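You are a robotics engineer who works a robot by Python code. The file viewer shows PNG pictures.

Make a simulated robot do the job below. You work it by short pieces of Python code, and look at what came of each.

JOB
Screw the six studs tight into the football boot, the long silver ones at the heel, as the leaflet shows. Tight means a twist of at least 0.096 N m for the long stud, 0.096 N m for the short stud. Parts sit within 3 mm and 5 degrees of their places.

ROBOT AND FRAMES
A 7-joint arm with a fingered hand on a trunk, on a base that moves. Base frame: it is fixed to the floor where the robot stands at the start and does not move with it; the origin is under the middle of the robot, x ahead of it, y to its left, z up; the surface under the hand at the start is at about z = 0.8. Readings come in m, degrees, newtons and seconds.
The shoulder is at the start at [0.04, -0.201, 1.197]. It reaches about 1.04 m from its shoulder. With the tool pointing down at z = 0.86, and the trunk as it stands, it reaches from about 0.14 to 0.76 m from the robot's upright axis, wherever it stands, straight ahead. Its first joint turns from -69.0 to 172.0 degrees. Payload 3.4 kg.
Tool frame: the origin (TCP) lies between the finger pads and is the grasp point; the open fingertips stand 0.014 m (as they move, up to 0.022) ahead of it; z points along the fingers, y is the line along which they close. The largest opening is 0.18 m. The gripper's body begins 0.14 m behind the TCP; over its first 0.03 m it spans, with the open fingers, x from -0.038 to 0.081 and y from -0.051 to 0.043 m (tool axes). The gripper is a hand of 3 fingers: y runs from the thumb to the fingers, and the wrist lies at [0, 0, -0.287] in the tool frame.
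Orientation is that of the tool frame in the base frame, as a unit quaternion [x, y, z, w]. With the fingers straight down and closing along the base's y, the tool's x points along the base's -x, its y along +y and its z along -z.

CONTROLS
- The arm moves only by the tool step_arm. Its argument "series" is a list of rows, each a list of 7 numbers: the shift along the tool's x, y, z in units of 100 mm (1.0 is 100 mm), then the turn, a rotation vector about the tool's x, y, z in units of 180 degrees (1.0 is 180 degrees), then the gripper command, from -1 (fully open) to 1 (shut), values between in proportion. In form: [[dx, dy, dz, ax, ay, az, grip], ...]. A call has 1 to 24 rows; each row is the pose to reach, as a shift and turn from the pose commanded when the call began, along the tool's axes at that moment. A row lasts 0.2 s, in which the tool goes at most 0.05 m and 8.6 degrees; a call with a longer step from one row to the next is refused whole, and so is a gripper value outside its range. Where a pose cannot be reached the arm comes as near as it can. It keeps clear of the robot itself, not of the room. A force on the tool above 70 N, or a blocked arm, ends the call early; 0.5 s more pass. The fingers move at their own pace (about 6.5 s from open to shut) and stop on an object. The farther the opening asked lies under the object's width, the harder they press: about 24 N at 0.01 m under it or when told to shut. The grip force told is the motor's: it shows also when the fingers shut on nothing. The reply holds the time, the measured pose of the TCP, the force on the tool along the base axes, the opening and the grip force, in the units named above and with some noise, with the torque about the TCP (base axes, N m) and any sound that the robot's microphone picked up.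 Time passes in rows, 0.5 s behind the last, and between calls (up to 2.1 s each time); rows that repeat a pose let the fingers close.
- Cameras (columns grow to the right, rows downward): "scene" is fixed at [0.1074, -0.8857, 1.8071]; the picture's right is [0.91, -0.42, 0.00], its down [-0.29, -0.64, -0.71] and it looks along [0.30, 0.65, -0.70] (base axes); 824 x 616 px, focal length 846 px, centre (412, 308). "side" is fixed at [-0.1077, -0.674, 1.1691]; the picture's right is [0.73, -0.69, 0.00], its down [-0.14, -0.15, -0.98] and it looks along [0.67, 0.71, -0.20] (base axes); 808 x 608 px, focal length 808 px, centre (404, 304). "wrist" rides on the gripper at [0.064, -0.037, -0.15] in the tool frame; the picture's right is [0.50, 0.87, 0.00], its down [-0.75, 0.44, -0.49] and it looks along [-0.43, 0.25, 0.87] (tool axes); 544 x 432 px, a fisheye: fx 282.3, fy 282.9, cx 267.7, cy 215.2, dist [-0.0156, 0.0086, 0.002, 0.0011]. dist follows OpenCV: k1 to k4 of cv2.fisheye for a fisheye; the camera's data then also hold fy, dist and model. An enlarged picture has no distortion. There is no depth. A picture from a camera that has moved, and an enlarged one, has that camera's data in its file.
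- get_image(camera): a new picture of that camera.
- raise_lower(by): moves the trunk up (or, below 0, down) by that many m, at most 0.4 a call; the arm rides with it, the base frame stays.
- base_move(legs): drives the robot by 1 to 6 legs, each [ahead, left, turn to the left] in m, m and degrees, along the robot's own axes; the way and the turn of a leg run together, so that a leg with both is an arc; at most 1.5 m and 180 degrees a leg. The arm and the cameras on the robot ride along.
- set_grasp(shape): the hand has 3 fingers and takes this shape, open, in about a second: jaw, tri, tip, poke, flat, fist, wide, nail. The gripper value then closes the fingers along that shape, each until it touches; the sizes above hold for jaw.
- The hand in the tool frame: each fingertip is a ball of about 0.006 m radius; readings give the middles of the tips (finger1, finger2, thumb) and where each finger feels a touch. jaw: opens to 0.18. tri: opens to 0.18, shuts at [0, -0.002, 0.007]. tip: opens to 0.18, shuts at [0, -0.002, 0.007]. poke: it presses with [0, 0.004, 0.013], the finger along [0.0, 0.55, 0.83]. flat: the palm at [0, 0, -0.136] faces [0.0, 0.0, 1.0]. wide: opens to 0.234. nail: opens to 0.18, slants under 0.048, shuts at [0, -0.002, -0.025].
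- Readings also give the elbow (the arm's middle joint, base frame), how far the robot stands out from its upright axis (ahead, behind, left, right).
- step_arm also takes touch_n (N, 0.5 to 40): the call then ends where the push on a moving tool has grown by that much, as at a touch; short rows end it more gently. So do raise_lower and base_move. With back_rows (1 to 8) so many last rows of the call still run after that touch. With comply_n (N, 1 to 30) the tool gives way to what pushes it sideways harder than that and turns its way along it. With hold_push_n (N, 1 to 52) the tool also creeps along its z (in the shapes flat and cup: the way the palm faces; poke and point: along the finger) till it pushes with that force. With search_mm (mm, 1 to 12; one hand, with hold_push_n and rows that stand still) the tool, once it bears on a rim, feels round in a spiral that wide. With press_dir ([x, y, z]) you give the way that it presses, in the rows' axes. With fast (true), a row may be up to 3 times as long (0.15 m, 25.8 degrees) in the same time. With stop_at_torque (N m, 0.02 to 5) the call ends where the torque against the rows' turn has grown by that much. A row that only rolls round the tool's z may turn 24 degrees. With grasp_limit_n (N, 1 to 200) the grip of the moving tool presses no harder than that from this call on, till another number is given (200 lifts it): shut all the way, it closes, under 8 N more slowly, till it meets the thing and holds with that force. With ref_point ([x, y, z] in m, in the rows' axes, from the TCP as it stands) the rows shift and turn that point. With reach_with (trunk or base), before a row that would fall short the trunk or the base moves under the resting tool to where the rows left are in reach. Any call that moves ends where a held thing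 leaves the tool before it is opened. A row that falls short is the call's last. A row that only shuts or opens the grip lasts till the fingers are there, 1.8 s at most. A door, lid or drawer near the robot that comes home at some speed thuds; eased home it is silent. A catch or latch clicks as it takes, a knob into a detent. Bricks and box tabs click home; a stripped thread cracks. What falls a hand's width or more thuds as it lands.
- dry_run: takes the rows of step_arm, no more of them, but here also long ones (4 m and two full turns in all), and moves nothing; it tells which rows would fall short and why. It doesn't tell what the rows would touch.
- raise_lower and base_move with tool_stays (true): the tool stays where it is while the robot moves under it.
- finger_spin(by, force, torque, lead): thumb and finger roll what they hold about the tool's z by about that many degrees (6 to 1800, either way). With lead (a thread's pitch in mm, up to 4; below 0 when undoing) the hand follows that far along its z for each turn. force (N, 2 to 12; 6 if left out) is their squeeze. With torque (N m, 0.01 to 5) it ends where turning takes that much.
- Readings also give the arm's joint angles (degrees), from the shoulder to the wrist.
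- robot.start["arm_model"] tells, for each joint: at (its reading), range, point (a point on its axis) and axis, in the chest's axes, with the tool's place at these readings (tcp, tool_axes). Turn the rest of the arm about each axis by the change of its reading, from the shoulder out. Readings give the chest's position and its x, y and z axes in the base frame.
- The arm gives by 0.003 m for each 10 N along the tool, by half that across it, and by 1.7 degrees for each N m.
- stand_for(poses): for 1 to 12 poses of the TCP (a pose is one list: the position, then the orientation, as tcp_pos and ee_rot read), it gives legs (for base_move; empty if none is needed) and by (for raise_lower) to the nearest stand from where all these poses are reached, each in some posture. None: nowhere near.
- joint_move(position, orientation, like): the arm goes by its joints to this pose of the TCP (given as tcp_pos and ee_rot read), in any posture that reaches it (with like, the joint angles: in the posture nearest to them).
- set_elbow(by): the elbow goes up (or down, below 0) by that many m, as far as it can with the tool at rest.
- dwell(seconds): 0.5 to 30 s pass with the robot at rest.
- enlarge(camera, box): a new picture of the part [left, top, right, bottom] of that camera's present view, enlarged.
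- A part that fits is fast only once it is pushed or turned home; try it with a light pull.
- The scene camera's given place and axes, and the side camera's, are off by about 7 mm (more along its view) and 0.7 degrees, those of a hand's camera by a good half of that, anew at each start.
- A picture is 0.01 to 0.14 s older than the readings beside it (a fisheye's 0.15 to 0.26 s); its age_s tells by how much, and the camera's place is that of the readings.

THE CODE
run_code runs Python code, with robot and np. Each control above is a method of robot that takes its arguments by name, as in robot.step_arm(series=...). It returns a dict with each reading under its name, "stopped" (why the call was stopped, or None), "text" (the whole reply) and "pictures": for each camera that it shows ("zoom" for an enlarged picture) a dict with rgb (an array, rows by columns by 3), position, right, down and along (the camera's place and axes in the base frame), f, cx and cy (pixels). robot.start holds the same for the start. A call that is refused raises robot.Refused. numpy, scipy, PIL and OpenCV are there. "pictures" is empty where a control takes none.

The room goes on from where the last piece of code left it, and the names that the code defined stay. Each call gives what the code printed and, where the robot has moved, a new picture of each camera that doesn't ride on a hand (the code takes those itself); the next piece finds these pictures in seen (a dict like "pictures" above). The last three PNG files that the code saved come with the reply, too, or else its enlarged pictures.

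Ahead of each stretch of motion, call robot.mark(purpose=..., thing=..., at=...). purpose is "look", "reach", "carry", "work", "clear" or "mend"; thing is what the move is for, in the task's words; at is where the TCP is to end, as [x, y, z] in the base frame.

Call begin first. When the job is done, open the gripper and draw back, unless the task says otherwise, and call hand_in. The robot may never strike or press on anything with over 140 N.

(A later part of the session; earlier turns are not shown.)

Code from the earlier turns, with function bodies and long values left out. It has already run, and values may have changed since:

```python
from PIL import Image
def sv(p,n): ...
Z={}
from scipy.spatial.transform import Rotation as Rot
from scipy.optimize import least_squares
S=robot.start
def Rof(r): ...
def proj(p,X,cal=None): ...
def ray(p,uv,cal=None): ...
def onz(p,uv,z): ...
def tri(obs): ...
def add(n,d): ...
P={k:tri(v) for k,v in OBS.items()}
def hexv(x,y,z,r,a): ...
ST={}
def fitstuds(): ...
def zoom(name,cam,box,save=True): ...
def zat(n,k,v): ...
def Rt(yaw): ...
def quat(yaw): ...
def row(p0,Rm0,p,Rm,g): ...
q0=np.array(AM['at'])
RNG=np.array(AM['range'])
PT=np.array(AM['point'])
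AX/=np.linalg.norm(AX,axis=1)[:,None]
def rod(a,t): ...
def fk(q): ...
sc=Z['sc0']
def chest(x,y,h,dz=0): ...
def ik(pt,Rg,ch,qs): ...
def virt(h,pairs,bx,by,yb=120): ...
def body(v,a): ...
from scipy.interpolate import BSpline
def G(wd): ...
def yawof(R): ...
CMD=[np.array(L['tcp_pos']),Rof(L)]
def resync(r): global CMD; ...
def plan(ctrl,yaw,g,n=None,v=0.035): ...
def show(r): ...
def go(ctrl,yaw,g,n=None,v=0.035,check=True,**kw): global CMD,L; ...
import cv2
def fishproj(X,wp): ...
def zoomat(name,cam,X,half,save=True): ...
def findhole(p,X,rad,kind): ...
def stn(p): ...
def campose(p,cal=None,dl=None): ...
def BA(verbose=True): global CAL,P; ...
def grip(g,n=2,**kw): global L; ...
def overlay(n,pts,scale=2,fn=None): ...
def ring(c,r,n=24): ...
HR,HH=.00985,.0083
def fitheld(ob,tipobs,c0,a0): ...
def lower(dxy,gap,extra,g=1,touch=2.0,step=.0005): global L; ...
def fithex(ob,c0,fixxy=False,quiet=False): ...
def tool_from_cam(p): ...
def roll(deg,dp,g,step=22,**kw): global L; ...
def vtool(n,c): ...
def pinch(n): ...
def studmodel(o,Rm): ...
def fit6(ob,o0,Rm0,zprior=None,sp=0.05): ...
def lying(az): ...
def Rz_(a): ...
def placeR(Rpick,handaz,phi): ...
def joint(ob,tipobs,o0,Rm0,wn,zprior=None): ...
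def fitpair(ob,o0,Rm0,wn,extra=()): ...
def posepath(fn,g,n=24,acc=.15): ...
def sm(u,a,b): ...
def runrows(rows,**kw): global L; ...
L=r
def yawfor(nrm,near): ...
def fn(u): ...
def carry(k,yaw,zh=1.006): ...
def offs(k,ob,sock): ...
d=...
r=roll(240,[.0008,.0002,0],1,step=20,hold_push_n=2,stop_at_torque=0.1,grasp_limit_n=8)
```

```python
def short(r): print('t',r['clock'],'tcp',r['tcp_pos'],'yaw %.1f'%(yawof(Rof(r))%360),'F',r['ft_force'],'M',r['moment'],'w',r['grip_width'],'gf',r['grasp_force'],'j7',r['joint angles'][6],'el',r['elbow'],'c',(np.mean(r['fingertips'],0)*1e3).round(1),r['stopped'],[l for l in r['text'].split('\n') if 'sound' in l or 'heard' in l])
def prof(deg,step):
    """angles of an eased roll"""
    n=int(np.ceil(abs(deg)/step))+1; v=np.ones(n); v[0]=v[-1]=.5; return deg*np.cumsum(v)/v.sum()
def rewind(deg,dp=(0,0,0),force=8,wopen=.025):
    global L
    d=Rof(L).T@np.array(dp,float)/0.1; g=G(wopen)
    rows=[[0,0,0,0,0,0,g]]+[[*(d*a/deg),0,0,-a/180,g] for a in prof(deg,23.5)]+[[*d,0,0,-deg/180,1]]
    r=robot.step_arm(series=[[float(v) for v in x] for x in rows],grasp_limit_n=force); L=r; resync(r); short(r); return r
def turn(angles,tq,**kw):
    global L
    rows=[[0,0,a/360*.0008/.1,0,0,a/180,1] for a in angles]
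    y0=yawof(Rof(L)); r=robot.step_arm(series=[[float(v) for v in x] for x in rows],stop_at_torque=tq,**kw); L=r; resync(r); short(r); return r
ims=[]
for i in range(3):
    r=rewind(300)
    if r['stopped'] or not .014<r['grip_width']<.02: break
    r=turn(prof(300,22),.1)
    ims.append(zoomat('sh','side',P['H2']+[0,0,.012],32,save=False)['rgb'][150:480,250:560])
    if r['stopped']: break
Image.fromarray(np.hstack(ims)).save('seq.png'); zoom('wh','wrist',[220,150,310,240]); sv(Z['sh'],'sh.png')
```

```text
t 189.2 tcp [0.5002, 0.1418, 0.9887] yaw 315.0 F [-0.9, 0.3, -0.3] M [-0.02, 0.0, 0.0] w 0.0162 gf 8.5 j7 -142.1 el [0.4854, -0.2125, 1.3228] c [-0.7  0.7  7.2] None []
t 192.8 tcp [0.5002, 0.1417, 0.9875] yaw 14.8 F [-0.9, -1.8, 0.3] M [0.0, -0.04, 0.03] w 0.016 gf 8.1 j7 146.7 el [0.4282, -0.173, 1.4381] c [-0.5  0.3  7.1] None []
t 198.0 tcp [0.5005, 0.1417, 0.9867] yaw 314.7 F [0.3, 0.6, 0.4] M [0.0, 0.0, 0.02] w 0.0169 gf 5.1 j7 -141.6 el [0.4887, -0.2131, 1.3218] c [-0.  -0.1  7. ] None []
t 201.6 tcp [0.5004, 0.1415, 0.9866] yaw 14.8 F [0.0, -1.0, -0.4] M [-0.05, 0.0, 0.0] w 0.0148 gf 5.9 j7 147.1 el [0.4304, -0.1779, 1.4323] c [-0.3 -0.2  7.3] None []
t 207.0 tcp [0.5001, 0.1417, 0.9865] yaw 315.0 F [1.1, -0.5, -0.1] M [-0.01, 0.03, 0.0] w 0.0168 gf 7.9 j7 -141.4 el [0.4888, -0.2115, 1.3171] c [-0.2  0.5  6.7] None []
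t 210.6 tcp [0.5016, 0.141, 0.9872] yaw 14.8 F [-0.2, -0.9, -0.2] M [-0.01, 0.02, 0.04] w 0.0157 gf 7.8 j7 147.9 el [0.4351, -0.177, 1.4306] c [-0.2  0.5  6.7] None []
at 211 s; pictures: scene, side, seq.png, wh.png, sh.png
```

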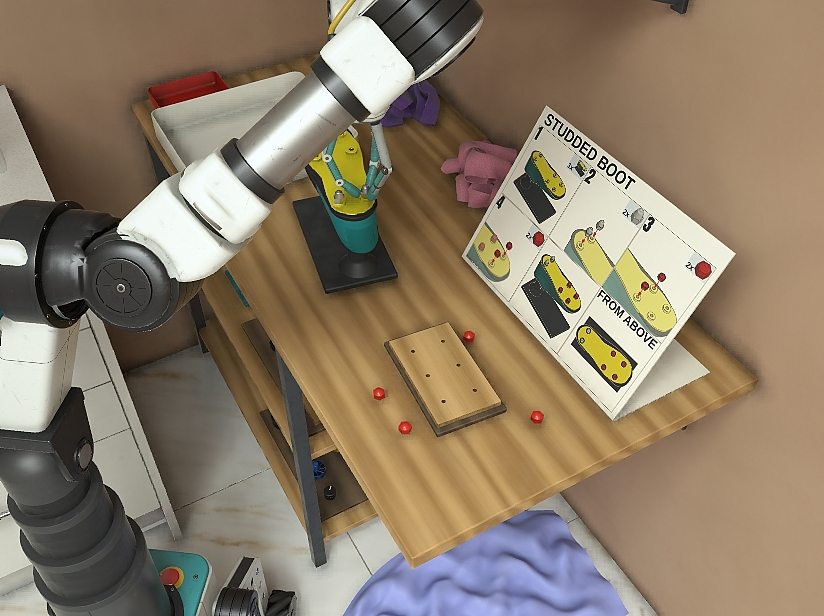

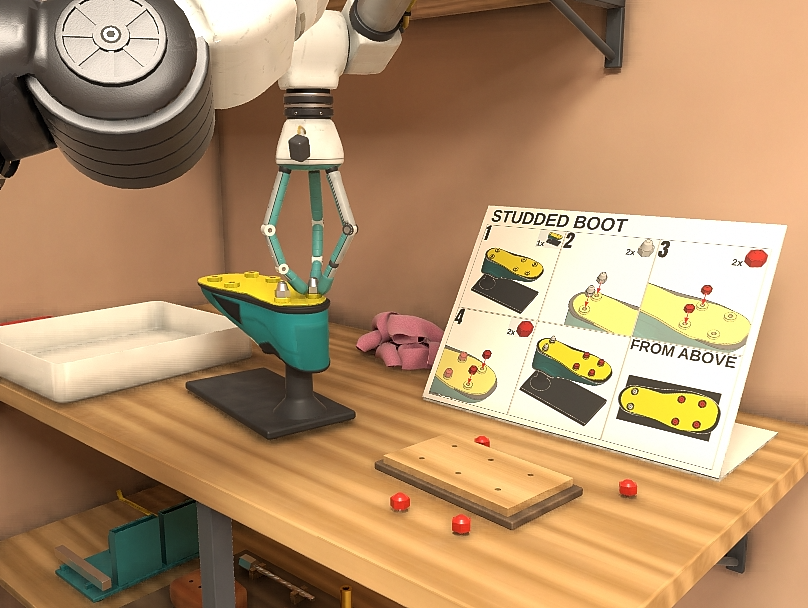

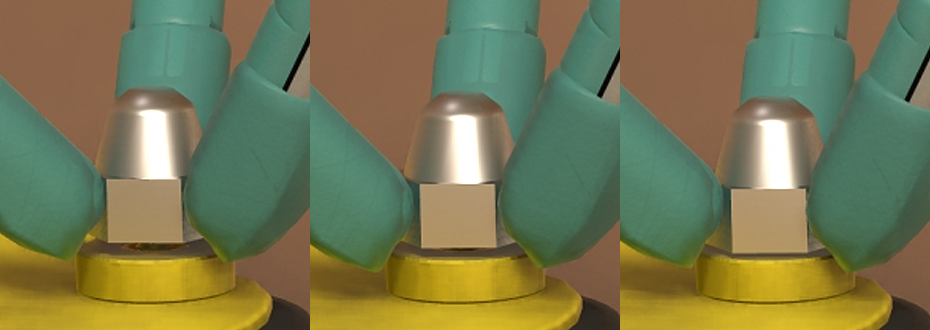

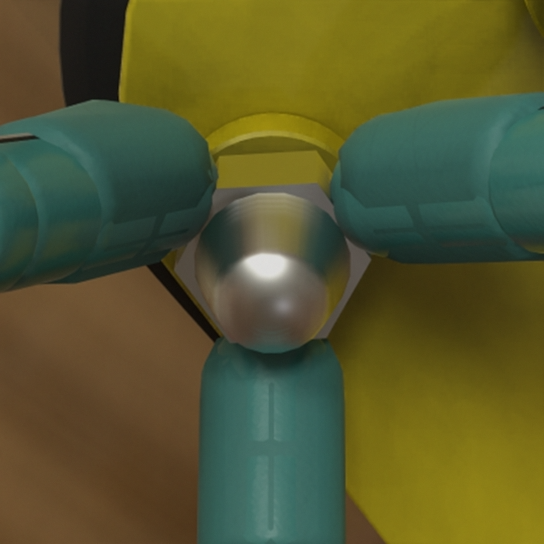

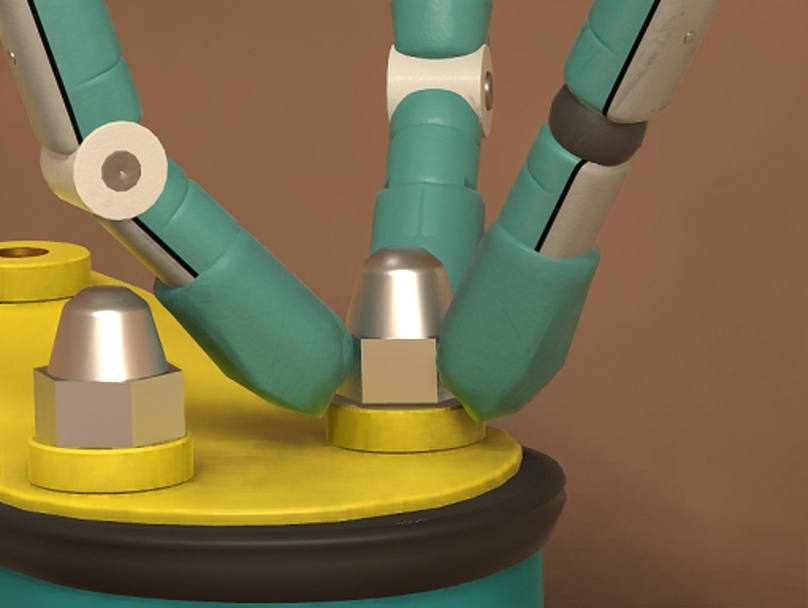

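```python
r=rewind(300,dp=(0,0,.0008),force=14)
ang=np.cumsum([11,22,22,22,22,22,22,18,14,10]+[8]*14); print(ang[-1])
r=turn(ang,.09)
zoom('wh','wrist',[220,150,310,240]); zoomat('sh','side',P['H2']+[0,0,.012],32)
```

```text
t 215.9 tcp [0.5019, 0.1412, 0.986] yaw 314.5 F [-0.8, -0.8, 0.4] M [-0.03, 0.01, 0.02] w 0.0154 gf 9.8 j7 -141.2 el [0.4867, -0.2127, 1.3204] c [-0.2  0.5  6.7] None []
297
t 221.3 tcp [0.5018, 0.1418, 0.9866] yaw 17.7 F [1.7, -3.0, -1.1] M [-0.05, -0.01, 0.1] w 0.0156 gf 14.1 j7 145.7 el [0.4388, -0.1799, 1.4247] c [0.8 0.5 7.3] None []
at 221 s; pictures: scene, side, wh.png, sh.png
```

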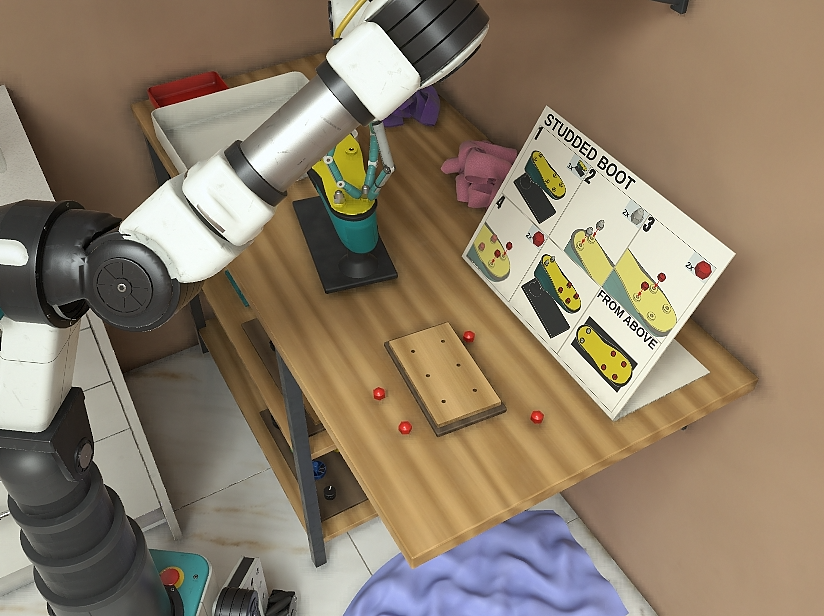

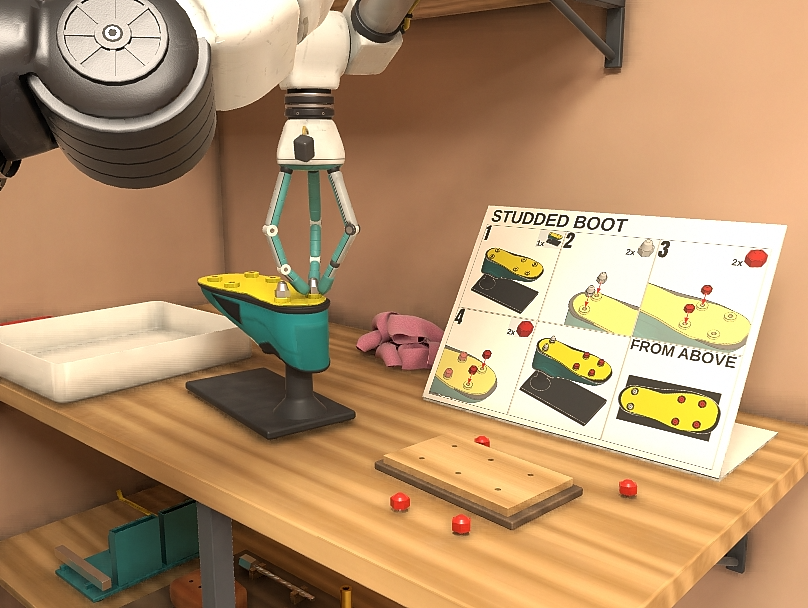

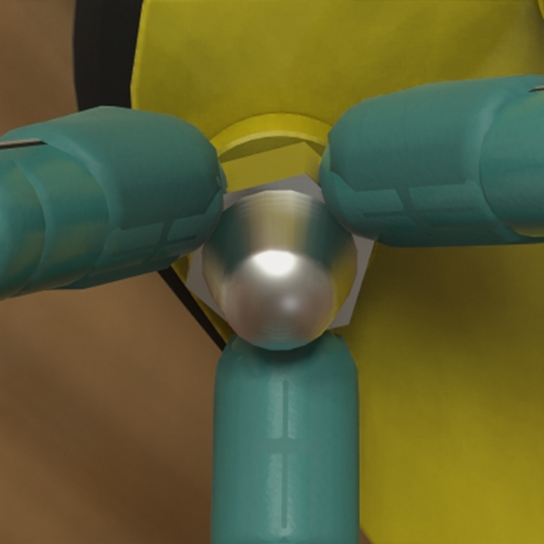

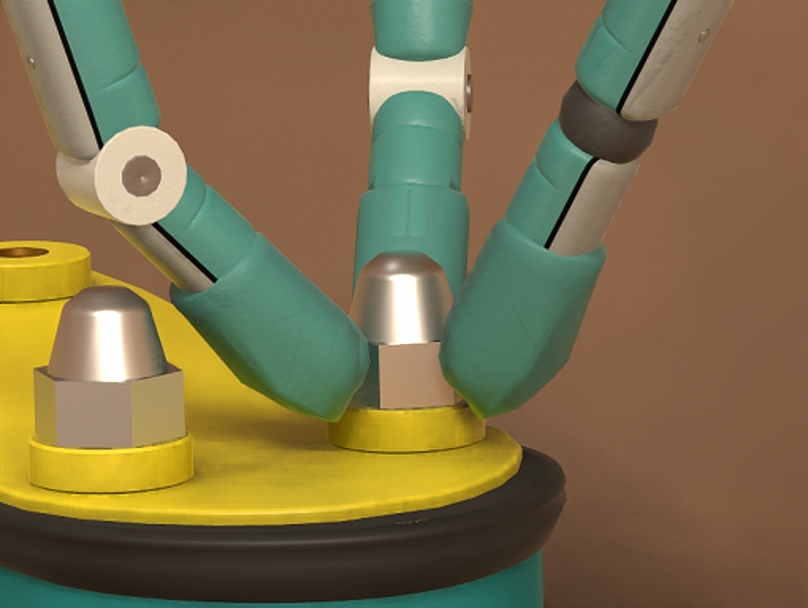

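```python
r=turn(np.arange(1,10)*2,.06,grasp_limit_n=18)
zoom('wh','wrist',[220,150,310,240]); zoomat('sh','side',P['H2']+[0,0,.012],32); print(r['text'])
```

```text
t 223.3 tcp [0.5016, 0.1417, 0.9866] yaw 10.4 F [1.0, 0.5, 1.0] M [0.02, 0.0, 0.13] w 0.0151 gf 17.6 j7 151.9 el [0.4359, -0.178, 1.4289] c [0.3 0.2 6.8] stopped in row 5: the torque grew by the amount asked; the commanded pose is now the measured one []
clock: 223.3
tcp_pos: [0.5016, 0.1417, 0.9866]
ee_rot: [-0.091, 0.996, -0.001, -0.001]
ft_force: [1.0, 0.5, 1.0]
moment: [0.02, 0.0, 0.13]
grip_width: 0.0151
grasp_force: 17.6
shape: tip
fingertips: [[0.0117, 0.0052, 0.0071], [-0.011, 0.0073, 0.0063], [0.0002, -0.012, 0.0071]]
touch: [[0.0088, 0.0044, 0.0076], [-0.0075, 0.0059, 0.0064], [0.0001, -0.0085, 0.0072]]
joint angles: [-21.7, 134.1, 6.1, 101.1, -51.8, 61.7, 151.9]
elbow: [0.4359, -0.178, 1.4289]
joints allow a turn about the tool's z of: [30.0, -330.0]
trunk travel left (down, up): [-0.306, 0.236]
robot x, y, heading: [-0.0659, -0.0823, 58.2]
stands out: [0.559, 0.283, 0.271, 0.563]
chest position: [-0.0486, -0.0691, 1.1994]
chest axes: [[0.5241, 0.8488, -0.0695], [-0.8507, 0.5257, 0.0058], [0.0415, 0.0561, 0.9976]]
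stops so far: 1
stopped in row 5: the torque grew by the amount asked; the commanded pose is now the measured one
at 223 s; pictures: scene, side, wh.png, sh.png
```

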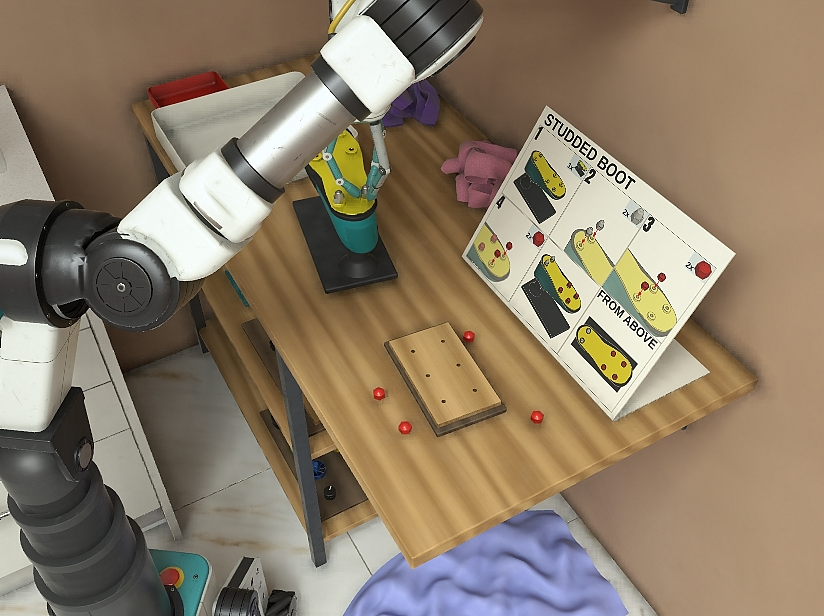

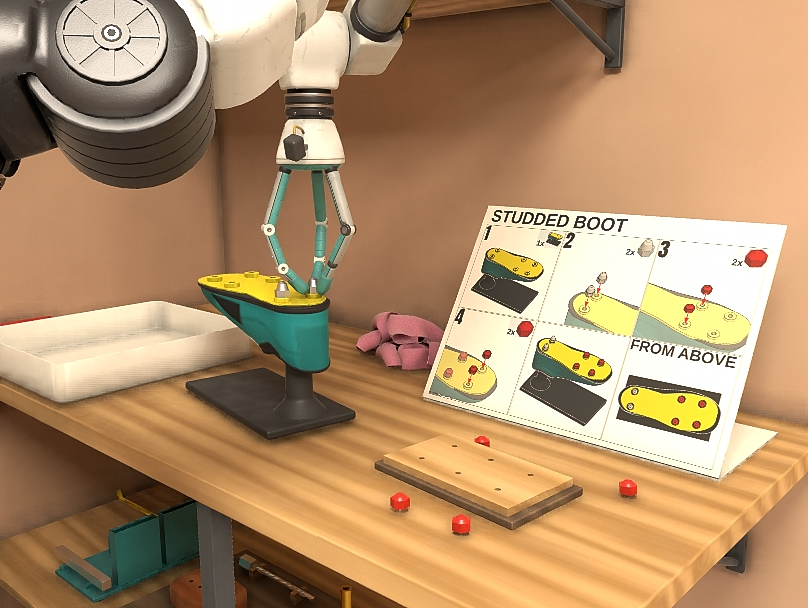

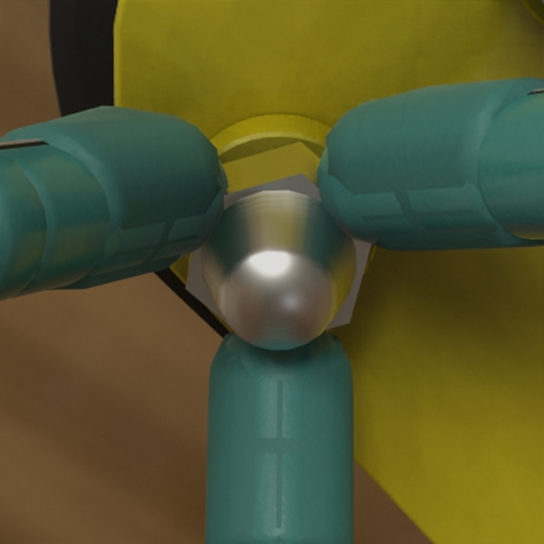

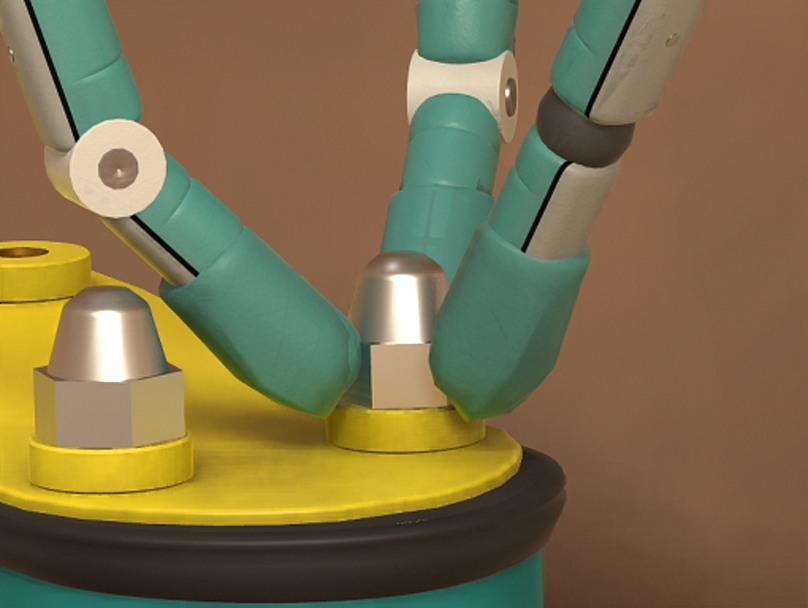

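```python
r=turn([2,4,6],.1)
zoomat('sh','side',P['H2']+[0,0,.012],32); print(set(r.keys())-set(S.keys()))
zoom('reds','side',[360,410,660,580])
```

```text
t 224.6 tcp [0.5015, 0.1418, 0.9866] yaw 4.8 F [-0.2, 0.4, 0.7] M [0.01, 0.0, 0.18] w 0.015 gf 18.6 j7 156.5 el [0.4294, -0.1754, 1.4324] c [0.3 0.3 7.1] None []
{"joints allow a turn about the tool's z of", 'touch', 'stops so far'}
at 225 s; pictures: scene, side, sh.png, reds.png
```

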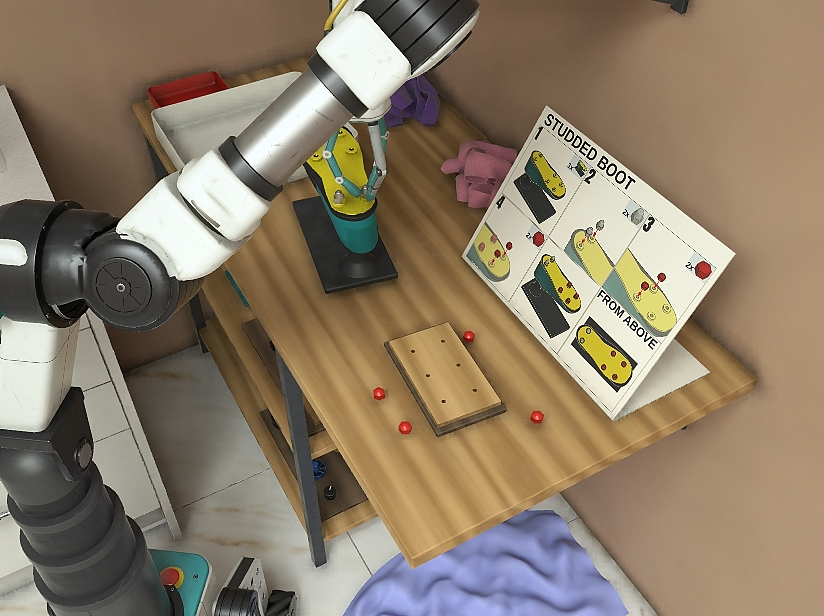

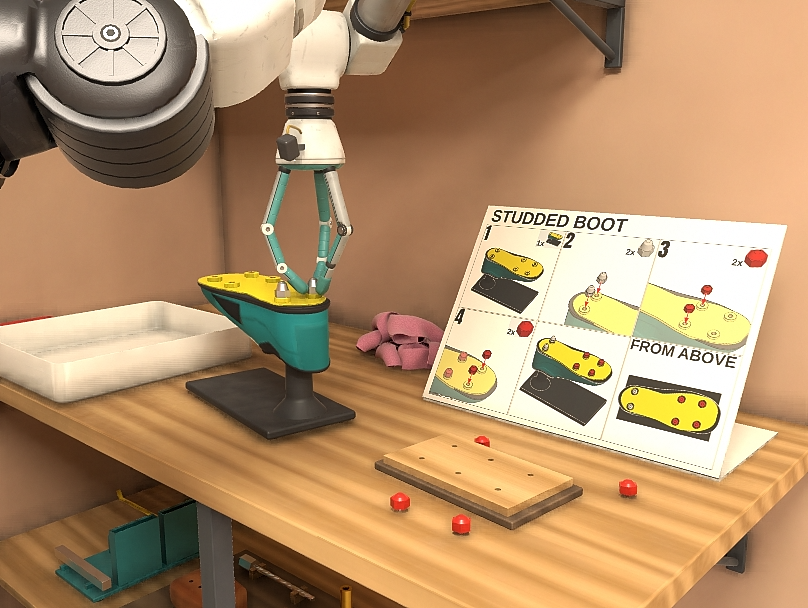

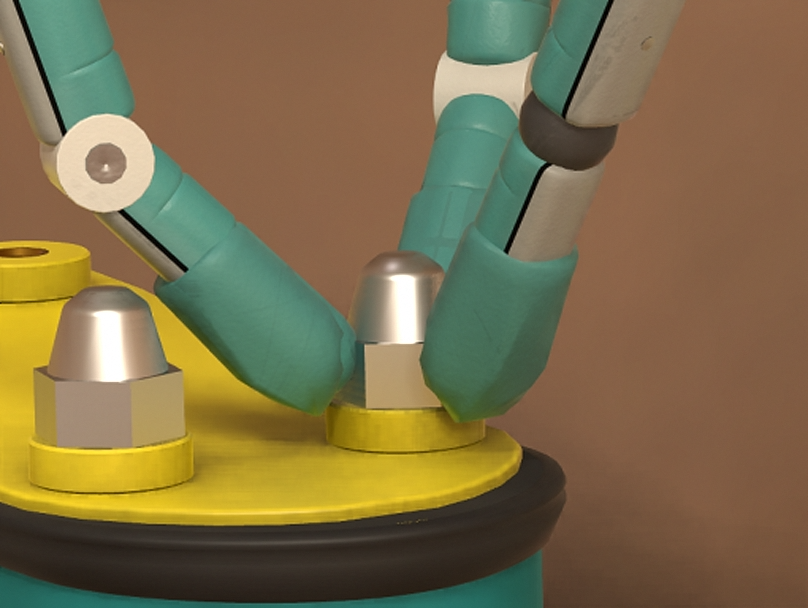

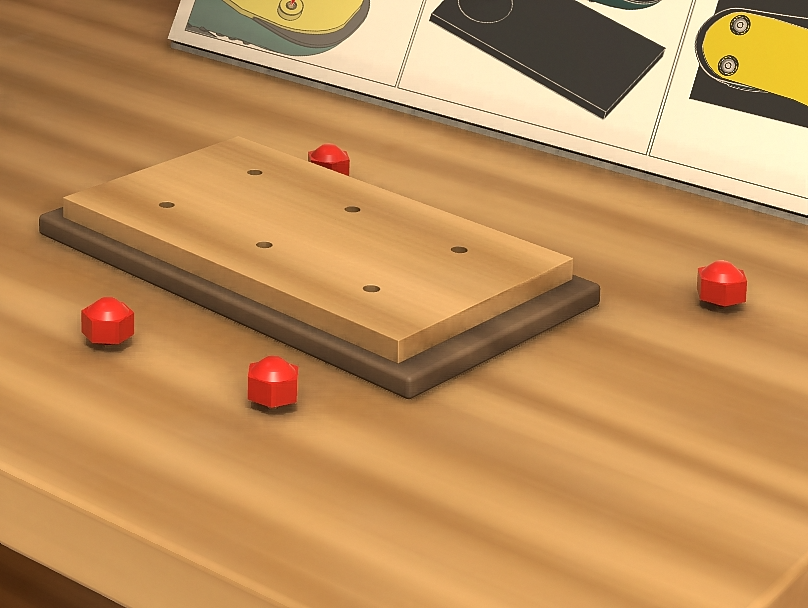

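```python
def frames(q,ch):
    pc,Rc=ch; R=np.eye(3);t=np.zeros(3);pts=[];axs=[]
    for i in range(7):
        pts.append(Rc@(R@PT[i]+t)+pc); axs.append(Rc@R@AX[i])
        Ri=rod(AX[i],np.radians(q[i]-q0[i])); t=t+R@(PT[i]-Ri@PT[i]); R=R@Ri
    return np.array(pts),np.array(axs)
CH=(np.array(L['chest position']),np.array(L['chest axes']).T)
pts,axs=frames(np.array(L['joint angles']),CH); print(pts,axs); 
print('offset of j5 axis from wrist along j6',(pts[4]-pts[5])@axs[5],'length',(pts[5]-pts[4])@axs[4])
def cyl(c,a,r,n=20):
    u=np.cross(a,[0.1,.2,1]);u/=np.linalg.norm(u);v=np.cross(a,u);t=np.arange(n)*2*np.pi/n; return c+r*(np.outer(np.cos(t),u)+np.outer(np.sin(t),v))
def armpts(q):
    pts,axs=frames(q,CH); off=(pts[4]-pts[5])@axs[5]; sg=np.sign(off); w=pts[5]; out=[]
    for o in (.04,.095): out.append(cyl(w+sg*o*axs[5],axs[5],.04))
    for o in (-.04,.035): out.append(cyl(w+sg*o*axs[5],axs[5],.05))
    for l,r_ in ((.05,.04),(.1,.033),(.15,.035),(.17,.052),(.26,.055)): out.append(cyl(w+off*axs[5]-l*axs[4],axs[4],r_))
    return np.vstack(out)
zoom('arm','side',[250,0,470,165]); overlay('arm',armpts(np.array(L['joint angles'])),1)
overlay('si0',armpts(q0)*0+[.5,0,1],1,'x.png')
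import os; print(sorted(os.listdir('.'))[:80])
```

```text
[[ 0.0636 -0.1182  1.1984]
 [ 0.1273 -0.1577  1.1984]
 [ 0.2153 -0.1708  1.2719]
 [ 0.4346 -0.175   1.4316]
 [ 0.493  -0.0796  1.394 ]
 [ 0.4976  0.1413  1.276 ]
 [ 0.4974  0.141   1.221 ]] [[ 0.8506 -0.5257 -0.0015]
 [-0.4741 -0.7684  0.4298]
 [ 0.7622 -0.1136  0.6374]
 [-0.4804  0.5605  0.6745]
 [ 0.2791  0.8269 -0.4883]
 [-0.9474  0.3199  0.0003]
 [-0.0022 -0.0055 -1.    ]]
offset of j5 axis from wrist along j6 -0.06627856960063787 length 0.24151228504124533
['.link', '.mark', '.new', '.shown', 'a.png', 'arm.png', 'arm_o.png', 'b.png', 'c.png', 'c1.png', 'c2.png', 'c3.png', 'ch.png', 'cp.png', 'now.json', 'pics', 'printed.txt', 'reds.png', 's1.png', 's2.png', 'sA.png', 'sAt.png', 'sc_base.png', 'sc_base2.png', 'sc_boot.png', 'sc_studs.png', 'sc_tips.png', 'seq.png', 'sg.png', 'sh.png', 'sh0.png', 'sh2.png', 'shelf.png', 'shelf2.png', 'shelf3.png', 'shelf4.png', 'side_tips.png', 'sl.png', 'sp.png', 'w.png', 'wA.png', 'wAt.png', 'w_base.png', 'w_base2.png', 'w_boot.png', 'w_boot2.png', 'w_studs.png', 'w_studs2.png', 'wg.png', 'wh.png', 'wh0.png', 'wh2.png', 'wh_o.png', 'wl.png', 'wp.png', 'x.png']
at 225 s; pictures: arm.png, arm_o.png, x.png
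```

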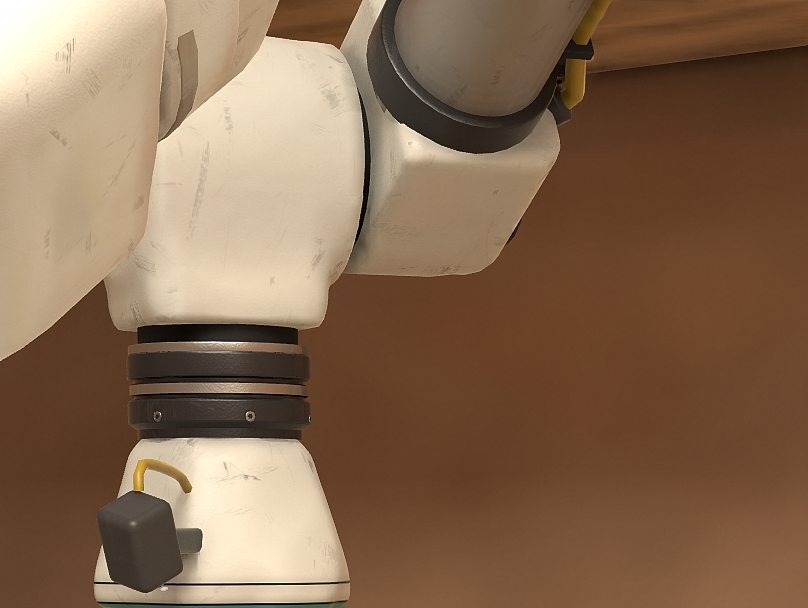

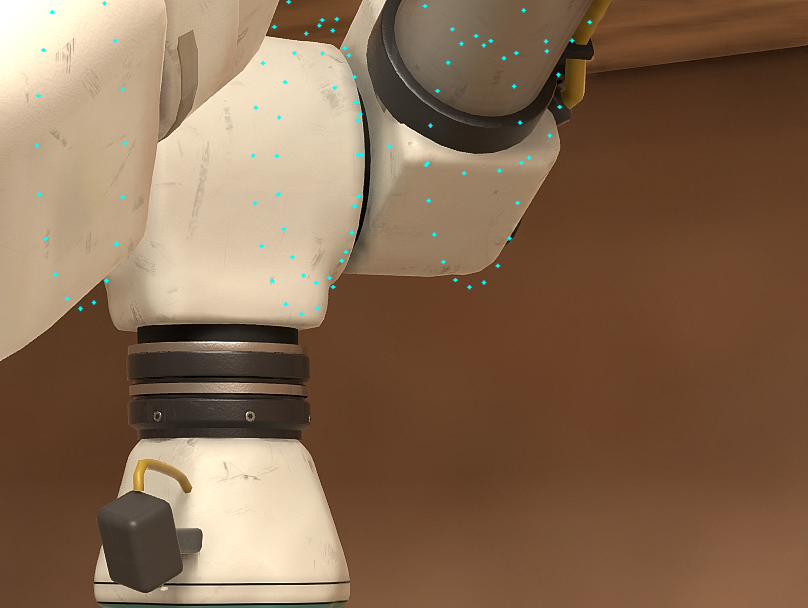

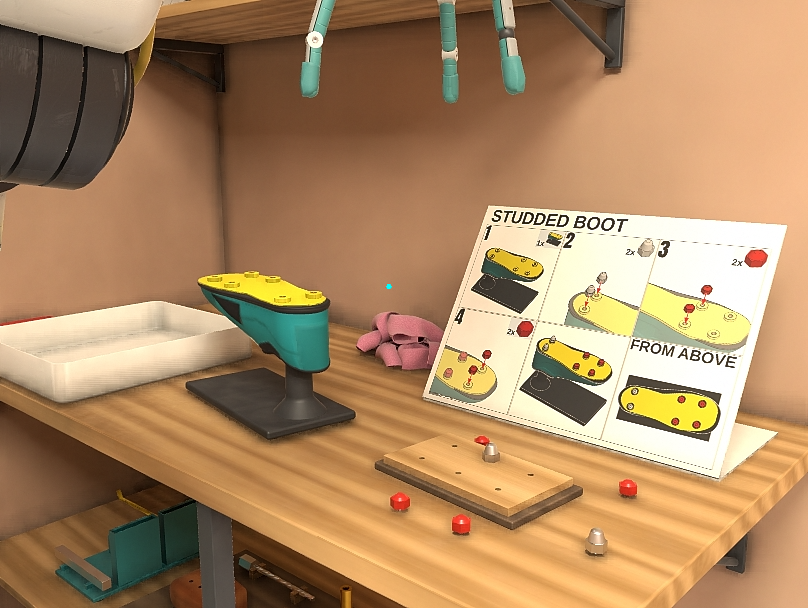

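```python
Wp=tri([('shelf3',(722,29)),('shelf4',(592,391))]); print('bracket foot',Wp)
A_=onz(sc,(758,378),.8);B_=onz(sc,(440,95),.8); n_=np.cross(B_-A_,[0,0,1]); n_/=np.linalg.norm(n_); Ww=Wp+n_*.012
zs=[]
for n,uv in [('shelf2',(545,254)),('shelf2',(805,222)),('shelf4',(20,39)),('shelf4',(228,12))]:
    o,d=ray(Z[n],uv); X=o+d*((Ww-o)@n_)/(d@n_); zs.append(X[2])
zs_=np.mean(zs); E1,E2=onz(Z['shelf2'],(155,108),zs_),onz(Z['shelf2'],(750,2),zs_); print(zs,E1,E2,'depth',(Ww-E2)@n_)
def clear(X):
    dx=np.maximum(0,(E2-X)@n_); dz=np.maximum(0,np.maximum(zs_-X[:,2],0)); dy=np.maximum(0,-.05-X[:,1]); dd=np.sqrt(dx**2+dz**2+dy**2); i=dd.argmin(); return dd[i],X[i]
def ik2(pt,Rg,ez,qs):
    pc,Rc=CH; pl=Rc.T@(np.array(pt)-pc); Rl=Rc.T@Rg
    def f(q):
        p,R,ps=fk(q); return np.concatenate([(p-pl)*1000,Rot.from_matrix(R.T@Rl).as_rotvec()*300,[((Rc@ps[3]+pc)[2]-ez)*30]])
    s=least_squares(f,qs,bounds=(RNG[:,0],RNG[:,1]+1.5)); return s.x,np.linalg.norm(s.fun[:6]),Rc@fk(s.x)[2][3]+pc
for k in ['H2','M2','T2']:
  for z in [.988,1.005,1.03]:
    for ez in [1.3,1.5]:
        q,e,el=ik2([P[k][0]-.002,P[k][1],z],Rt(150),ez,np.array([-45,135,35,75,-58,75,10.])); c_,X=clear(armpts(q)); print(k,z,q.round(0),round(e,1),el.round(2),'clear',round(c_,3),X.round(3))
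```

```text
bracket foot [ 0.9223 -0.0086  1.2583]
[np.float64(1.3599183170396398), np.float64(1.359365835641989), np.float64(1.3596725230174145), np.float64(1.359698442883798)] [0.5766 0.6555 1.3597] [0.5992 0.3819 1.3597] depth 0.30392732122370436
H2 0.988 [-44. 114.  47.  98. -75.  85.  24.] 0.0 [ 0.5  -0.21  1.3 ] clear 0.051 [0.595 0.14  1.314]
H2 0.988 [-20. 148.  -9. 103. -32.  50.  -2.] 0.0 [ 0.39 -0.13  1.48] clear 0.058 [0.591 0.109 1.31 ]
H2 1.005 [-44. 114.  50.  98. -75.  87.  24.] 0.0 [ 0.5  -0.21  1.3 ] clear 0.036 [0.595 0.14  1.331]
H2 1.005 [-18. 148.  -9. 103. -32.  52.  -2.] 0.0 [ 0.38 -0.14  1.49] clear 0.044 [0.591 0.109 1.327]
H2 1.03 [-45. 113.  55.  97. -75.  91.  24.] 0.0 [ 0.5  -0.21  1.3 ] clear 0.022 [0.596 0.152 1.352]
H2 1.03 [-16. 148.  -8. 102. -32.  56.  -2.] 0.0 [ 0.38 -0.15  1.49] clear 0.029 [0.596 0.117 1.344]
M2 0.988 [-61. 131.  60.  74. -71.  84.  19.] 0.0 [ 0.49 -0.08  1.3 ] clear 0.041 [0.592 0.09  1.332]
M2 0.988 [-40. 148.  14.  78. -36.  63.   4.] 0.1 [ 0.43 -0.04  1.41] clear 0.037 [0.595 0.206 1.327]
M2 1.005 [-61. 131.  63.  74. -72.  87.  19.] 0.0 [ 0.49 -0.08  1.3 ] clear 0.028 [0.62  0.249 1.332]
M2 1.005 [-39. 148.  14.  78. -36.  65.   4.] 0.1 [ 0.42 -0.05  1.42] clear 0.025 [0.594 0.204 1.343]
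M2 1.03 [-62. 131.  67.  72. -74.  91.  19.] 0.0 [ 0.49 -0.08  1.3 ] clear 0.003 [0.62  0.249 1.357]
M2 1.03 [-37. 148.  15.  77. -36.  68.   4.] 0.1 [ 0.42 -0.05  1.43] clear 0.003 [0.611 0.226 1.357]
T2 0.988 [-64. 140.  59.  63. -68.  84.  15.] 0.0 [ 0.48 -0.02  1.3 ] clear 0.043 [0.583 0.143 1.333]
T2 0.988 [-51. 148.  29.  65. -44.  71.   8.] 0.2 [ 0.44 -0.01  1.37] clear 0.038 [0.589 0.265 1.327]
T2 1.005 [-64. 140.  63.  62. -70.  87.  16.] 0.0 [ 0.48 -0.03  1.3 ] clear 0.028 [0.62  0.3   1.332]
T2 1.005 [-50. 148.  30.  65. -44.  73.   8.] 0.2 [ 0.44 -0.01  1.37] clear 0.025 [0.598 0.258 1.337]
T2 1.03 [-65. 140.  68.  61. -72.  91.  16.] 0.0 [ 0.48 -0.02  1.3 ] clear 0.003 [0.62  0.3   1.357]
T2 1.03 [-49. 148.  31.  63. -45.  76.   8.] 0.2 [ 0.44 -0.01  1.38] clear 0.003 [0.615 0.288 1.357]
at 225 s; pictures: none, as the robot has not moved
```

```python
def plan(ctrl,yaw,g,n=None,v=0.035,y0f=0.0):
    p0,Rm0=CMD; C=np.array([p0]+[np.array(c,float) for c in ctrl]); k=min(2,len(C)-1)
    t=np.r_[np.zeros(k),np.linspace(0,1,len(C)-k+1),np.ones(k)]; pts=BSpline(t,C,k)(np.linspace(0,1,400))
    s=np.r_[0,np.cumsum(np.linalg.norm(np.diff(pts,axis=0),axis=1))]+np.linspace(0,1e-9,400)
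    R1=Rt(yaw) if np.isscalar(yaw) else yaw; rv=Rot.from_matrix(Rm0.T@R1).as_rotvec()
    u=np.arange(1,n+1)/n; e=3*u**2-2*u**3; rows=[]; ps=[]
    vy=np.ones(n); 
    if n>12: vy[:3]=[.1,.4,.8]; vy[-2:]=[.7,.3]
    ey=np.cumsum(vy)/vy.sum() if n>12 else e
    for ei,yi in zip(e,ey):
        p=np.array([np.interp(ei*s[-1],s,pts[:,j]) for j in range(3)]); ps.append(p)
        rows.append(row(p0,Rm0,p,Rm0@Rot.from_rotvec(rv*yi).as_matrix(),g))
    return rows,[C[-1],R1],np.array(ps)
from scipy.spatial import ConvexHull
from scipy import ndimage
def redmask(p):
    im=p['rgb'].astype(float); return (im[...,0]-2.0*im[...,1])/(im[...,0]+10)
def fitred(names,c0,free_z=False,shift=None):
    """silhouette fit of an upright red stud; returns hex-bottom centre and flat normal"""
    cts=[]
    for n in names:
        m=(cv2.GaussianBlur(redmask(Z[n]),(0,0),1)>.1).astype(np.uint8); cs,_=cv2.findContours(m,cv2.RETR_EXTERNAL,cv2.CHAIN_APPROX_NONE)
        uv=proj(Z[n],np.array(c0)+[0,0,.006]); cs=[c for c in cs if cv2.contourArea(c)>500]
        ct=min(cs,key=lambda c:np.linalg.norm(c[:,0].mean(0)-uv))[:,0]+.5; cts.append(ct[::2])
    def mod(x): return np.vstack([hexv(x[0],x[1],x[2],HR,x[3]),hexv(x[0],x[1],x[2]+HH,HR,x[3]),ring([x[0],x[1],x[2]+.0121],.0045,16),ring([x[0],x[1],x[2]+.0132],.0024,16)])
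    def f(x):
        r=[[(x[2]-c0[2])/(1e-2 if free_z else 1e-6)]]
        for n,ct in zip(names,cts):
            eq=ConvexHull(proj(Z[n],mod(x))).equations; r.append((ct@eq[:,:2].T+eq[:,2]).max(1))
        return np.concatenate(r)
    c1=onz(Z[names[0]],cts[0].mean(0),c0[2]+.005)
    s=min([least_squares(f,[c1[0],c1[1],c0[2],a],x_scale=[1e-3]*3+[.1],loss='soft_l1',diff_step=None) for a in np.arange(0,1.05,.26)],key=lambda s:s.cost)
    nrm=(np.degrees(s.x[3])+30)%60; print(names,s.x[:3],'d',((s.x[:3]-c0)*1e3).round(2),'normal',round(nrm,1),'rms',np.sqrt((s.fun**2).mean()).round(2)); return s.x[:3],nrm
RED={}
for k in ['RA','RB','RC','RD']:
    c0=np.r_[ST[k][:2],ST[k][3]]; zoomat('c'+k,'scene',c0,30,save=False); zoomat('s'+k,'side',c0,30,save=False)
    RED[k]=fitred(['c'+k]+(['s'+k] if k!='RD' else []),c0,free_z=k!='RD')
def look_pick(k):
    c,nrm=RED[k]; zoom('wp','wrist',[215,115,315,235]); zoomat('sp','side',c+[0,0,.025],45)
robot.mark(purpose='clear',thing='second long silver stud in the heel',at=[float(v) for v in L['tcp_pos']])
r=grip(G(.026),n=1); resync(L); px,py=CMD[0][:2]
c,nrm=RED['RA']; x,y=c[:2]
robot.mark(purpose='reach',thing='first short red stud',at=[float(x),float(y),0.819])
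ctrl=[[px,py,1.03],[.46,.04,1.035],[x,y,.96],[x,y,.862]]
print(plan(ctrl,131,1,24)[2][:9])
r=go(ctrl,yawfor(nrm,131),G(.032),n=24); look_pick('RA')
```

```text
['cRA', 'sRA'] [ 0.4066 -0.1167  0.8057] d [ 0.09  0.13 -0.22] normal 39.7 rms 1.25
['cRB', 'sRB'] [ 0.4154 -0.191   0.8056] d [-0.01  0.02 -0.12] normal 11.0 rms 1.61
['cRC', 'sRC'] [ 0.5989 -0.2557  0.805 ] d [ 0.31  0.16 -0.49] normal 7.1 rms 4.77
['cRD'] [ 0.5839 -0.0694  0.8051] d [-0.29  0.   -0.  ] normal 20.7 rms 2.29
t 225.9 tcp [0.5008, 0.1404, 0.987] yaw 4.2 tilt [ 0.02 -0.46] F [-0.1, -1.1, 0.0] M [0.02, 0.01, 0.01] w 0.0263 gf 0.1 
   q [-21.4, 135.4, 4.9, 101.2, -50.7, 61.0, 157.4] elbow [0.4331, -0.1723, 1.4362] tips [[0.0159, 0.0088, 0.0067], [-0.0165, 0.0087, 0.0068], [-0.0002, -0.019, 0.0072]]
   > mean force: [-0.26, -0.03, -0.52]
   > joints allow a turn about the tool's z of: [20.0, -340.0]
[[0.5008 0.1404 0.989 ]
 [0.5006 0.14   0.9947]
 [0.4999 0.1381 1.0036]
 [0.4977 0.1328 1.0143]
 [0.4935 0.1224 1.024 ]
 [0.4874 0.1075 1.0301]
 [0.4802 0.0898 1.0325]
 [0.4725 0.0702 1.032 ]
 [0.4646 0.0495 1.0289]]
t 231.3 tcp [0.4063, -0.1163, 0.8616] yaw 129.7 tilt [-0.41  0.19] F [-0.4, 0.6, 0.3] M [0.01, 0.0, 0.0] w 0.0328 gf 0.1 
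   q [44.1, 119.3, -66.2, 134.5, -88.4, 59.2, 38.4] elbow [0.3709, -0.419, 1.3298] tips [[0.0188, 0.0107, 0.0069], [-0.0192, 0.0107, 0.007], [0.0, -0.0226, 0.0062]]
   > joints allow a turn about the tool's z of: [130.0, -210.0]
at 231 s; pictures: scene, side, wp.png, sp.png
```

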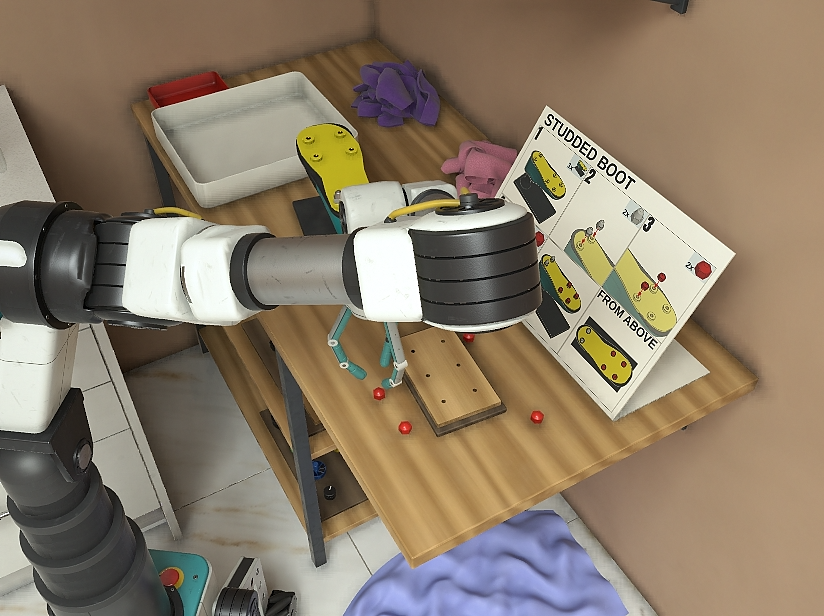

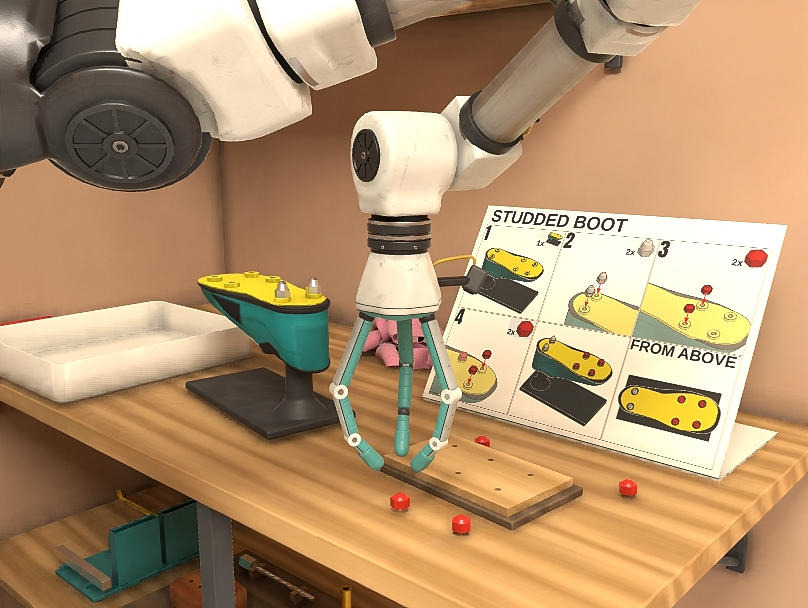

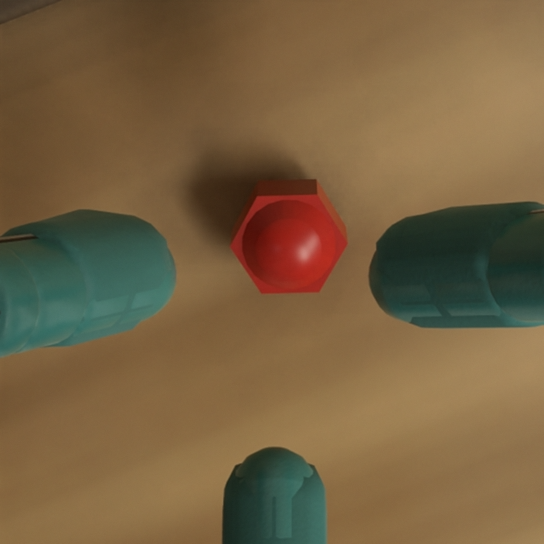

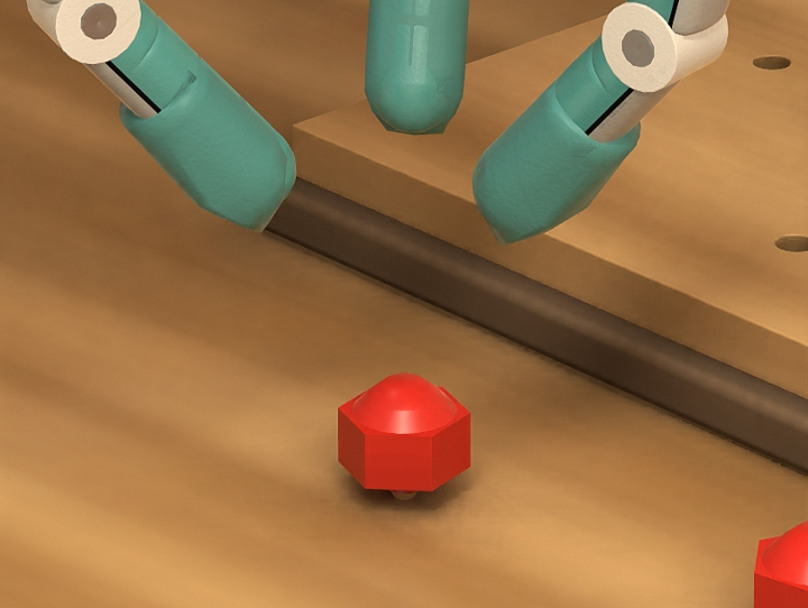

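```python
def pickoff(k,obh,tw,ts):
    c,nrm=RED[k]; campose(Z['wp'])
    o,R,T,ds=joint(obh,[('wp',i,uv) for i,uv in enumerate(tw) if uv]+[('sp',i,uv) for i,uv in enumerate(ts) if uv],c,Rz_(nrm-30),'wp',c[2])
    d1=o-T.mean(0); d2=o-(pinch('wp')+ds); print(d1*1e3,d2*1e3,(c-L['tcp_pos'])*1e3,'normal',(np.degrees(np.arctan2(R[1,0],R[0,0]))+30)%60)
    d=np.r_[(d1[:2]+d2[:2])/2,(d1[2]+.0058+c[2]+.0128-L['tcp_pos'][2])/2]; print(d); assert np.linalg.norm(d[:2])<.005
    return d
def descend(k,d,yaw,w_=.027):
    resync(L); r=go([CMD[0]+[d[0],d[1],-.012],CMD[0]+d],yaw,G(w_),n=11,touch_n=3.5)
    zoom('wp','wrist',[220,150,310,240]); zoomat('sp','side',RED[k][0]+[0,0,.01],30)
d=pickoff('RA',[('wp','t',[(257,196),(318,194),(348,242),(320,291),(262,293),(230,246)]),('wp','b',[(257,181),(316,179)]),('sp','t',[(338,408),(365,433),(432,436),(470,413)]),('sp','b',[(339,461),(366,489),(432,491),(470,466)])],[(414,274),(275,488),(131,268)],[(513,183),(255,168),(414,93)])
descend('RA',d,131)
```

```text
rms 0.6249275594921953 station [-0.1049  0.6863  0.6671] tips-reading [ 1.172   2.2156 -0.0939]
[ -0.5381  -2.2372 -48.8598] [ -0.9342  -1.4718 -43.3683] [  0.259   -0.445  -55.9423] normal 41.88837254538961
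[-0.0007 -0.0019 -0.0431]
t 234.6 tcp [0.4059, -0.1185, 0.8169] yaw 130.7 tilt [0.46 0.17] F [0.0, -0.3, -0.3] M [0.0, 0.0, 0.0] w 0.0267 gf 0.1 
   q [41.3, 114.8, -69.9, 133.4, -96.5, 55.1, 42.4] elbow [0.3946, -0.4113, 1.3112] tips [[0.0165, 0.0099, 0.0072], [-0.0178, 0.0101, 0.0074], [-0.0002, -0.0202, 0.0074]]
   > joints allow a turn about the tool's z of: [130.0, -210.0]
at 235 s; pictures: scene, side, wp.png, sp.png
```

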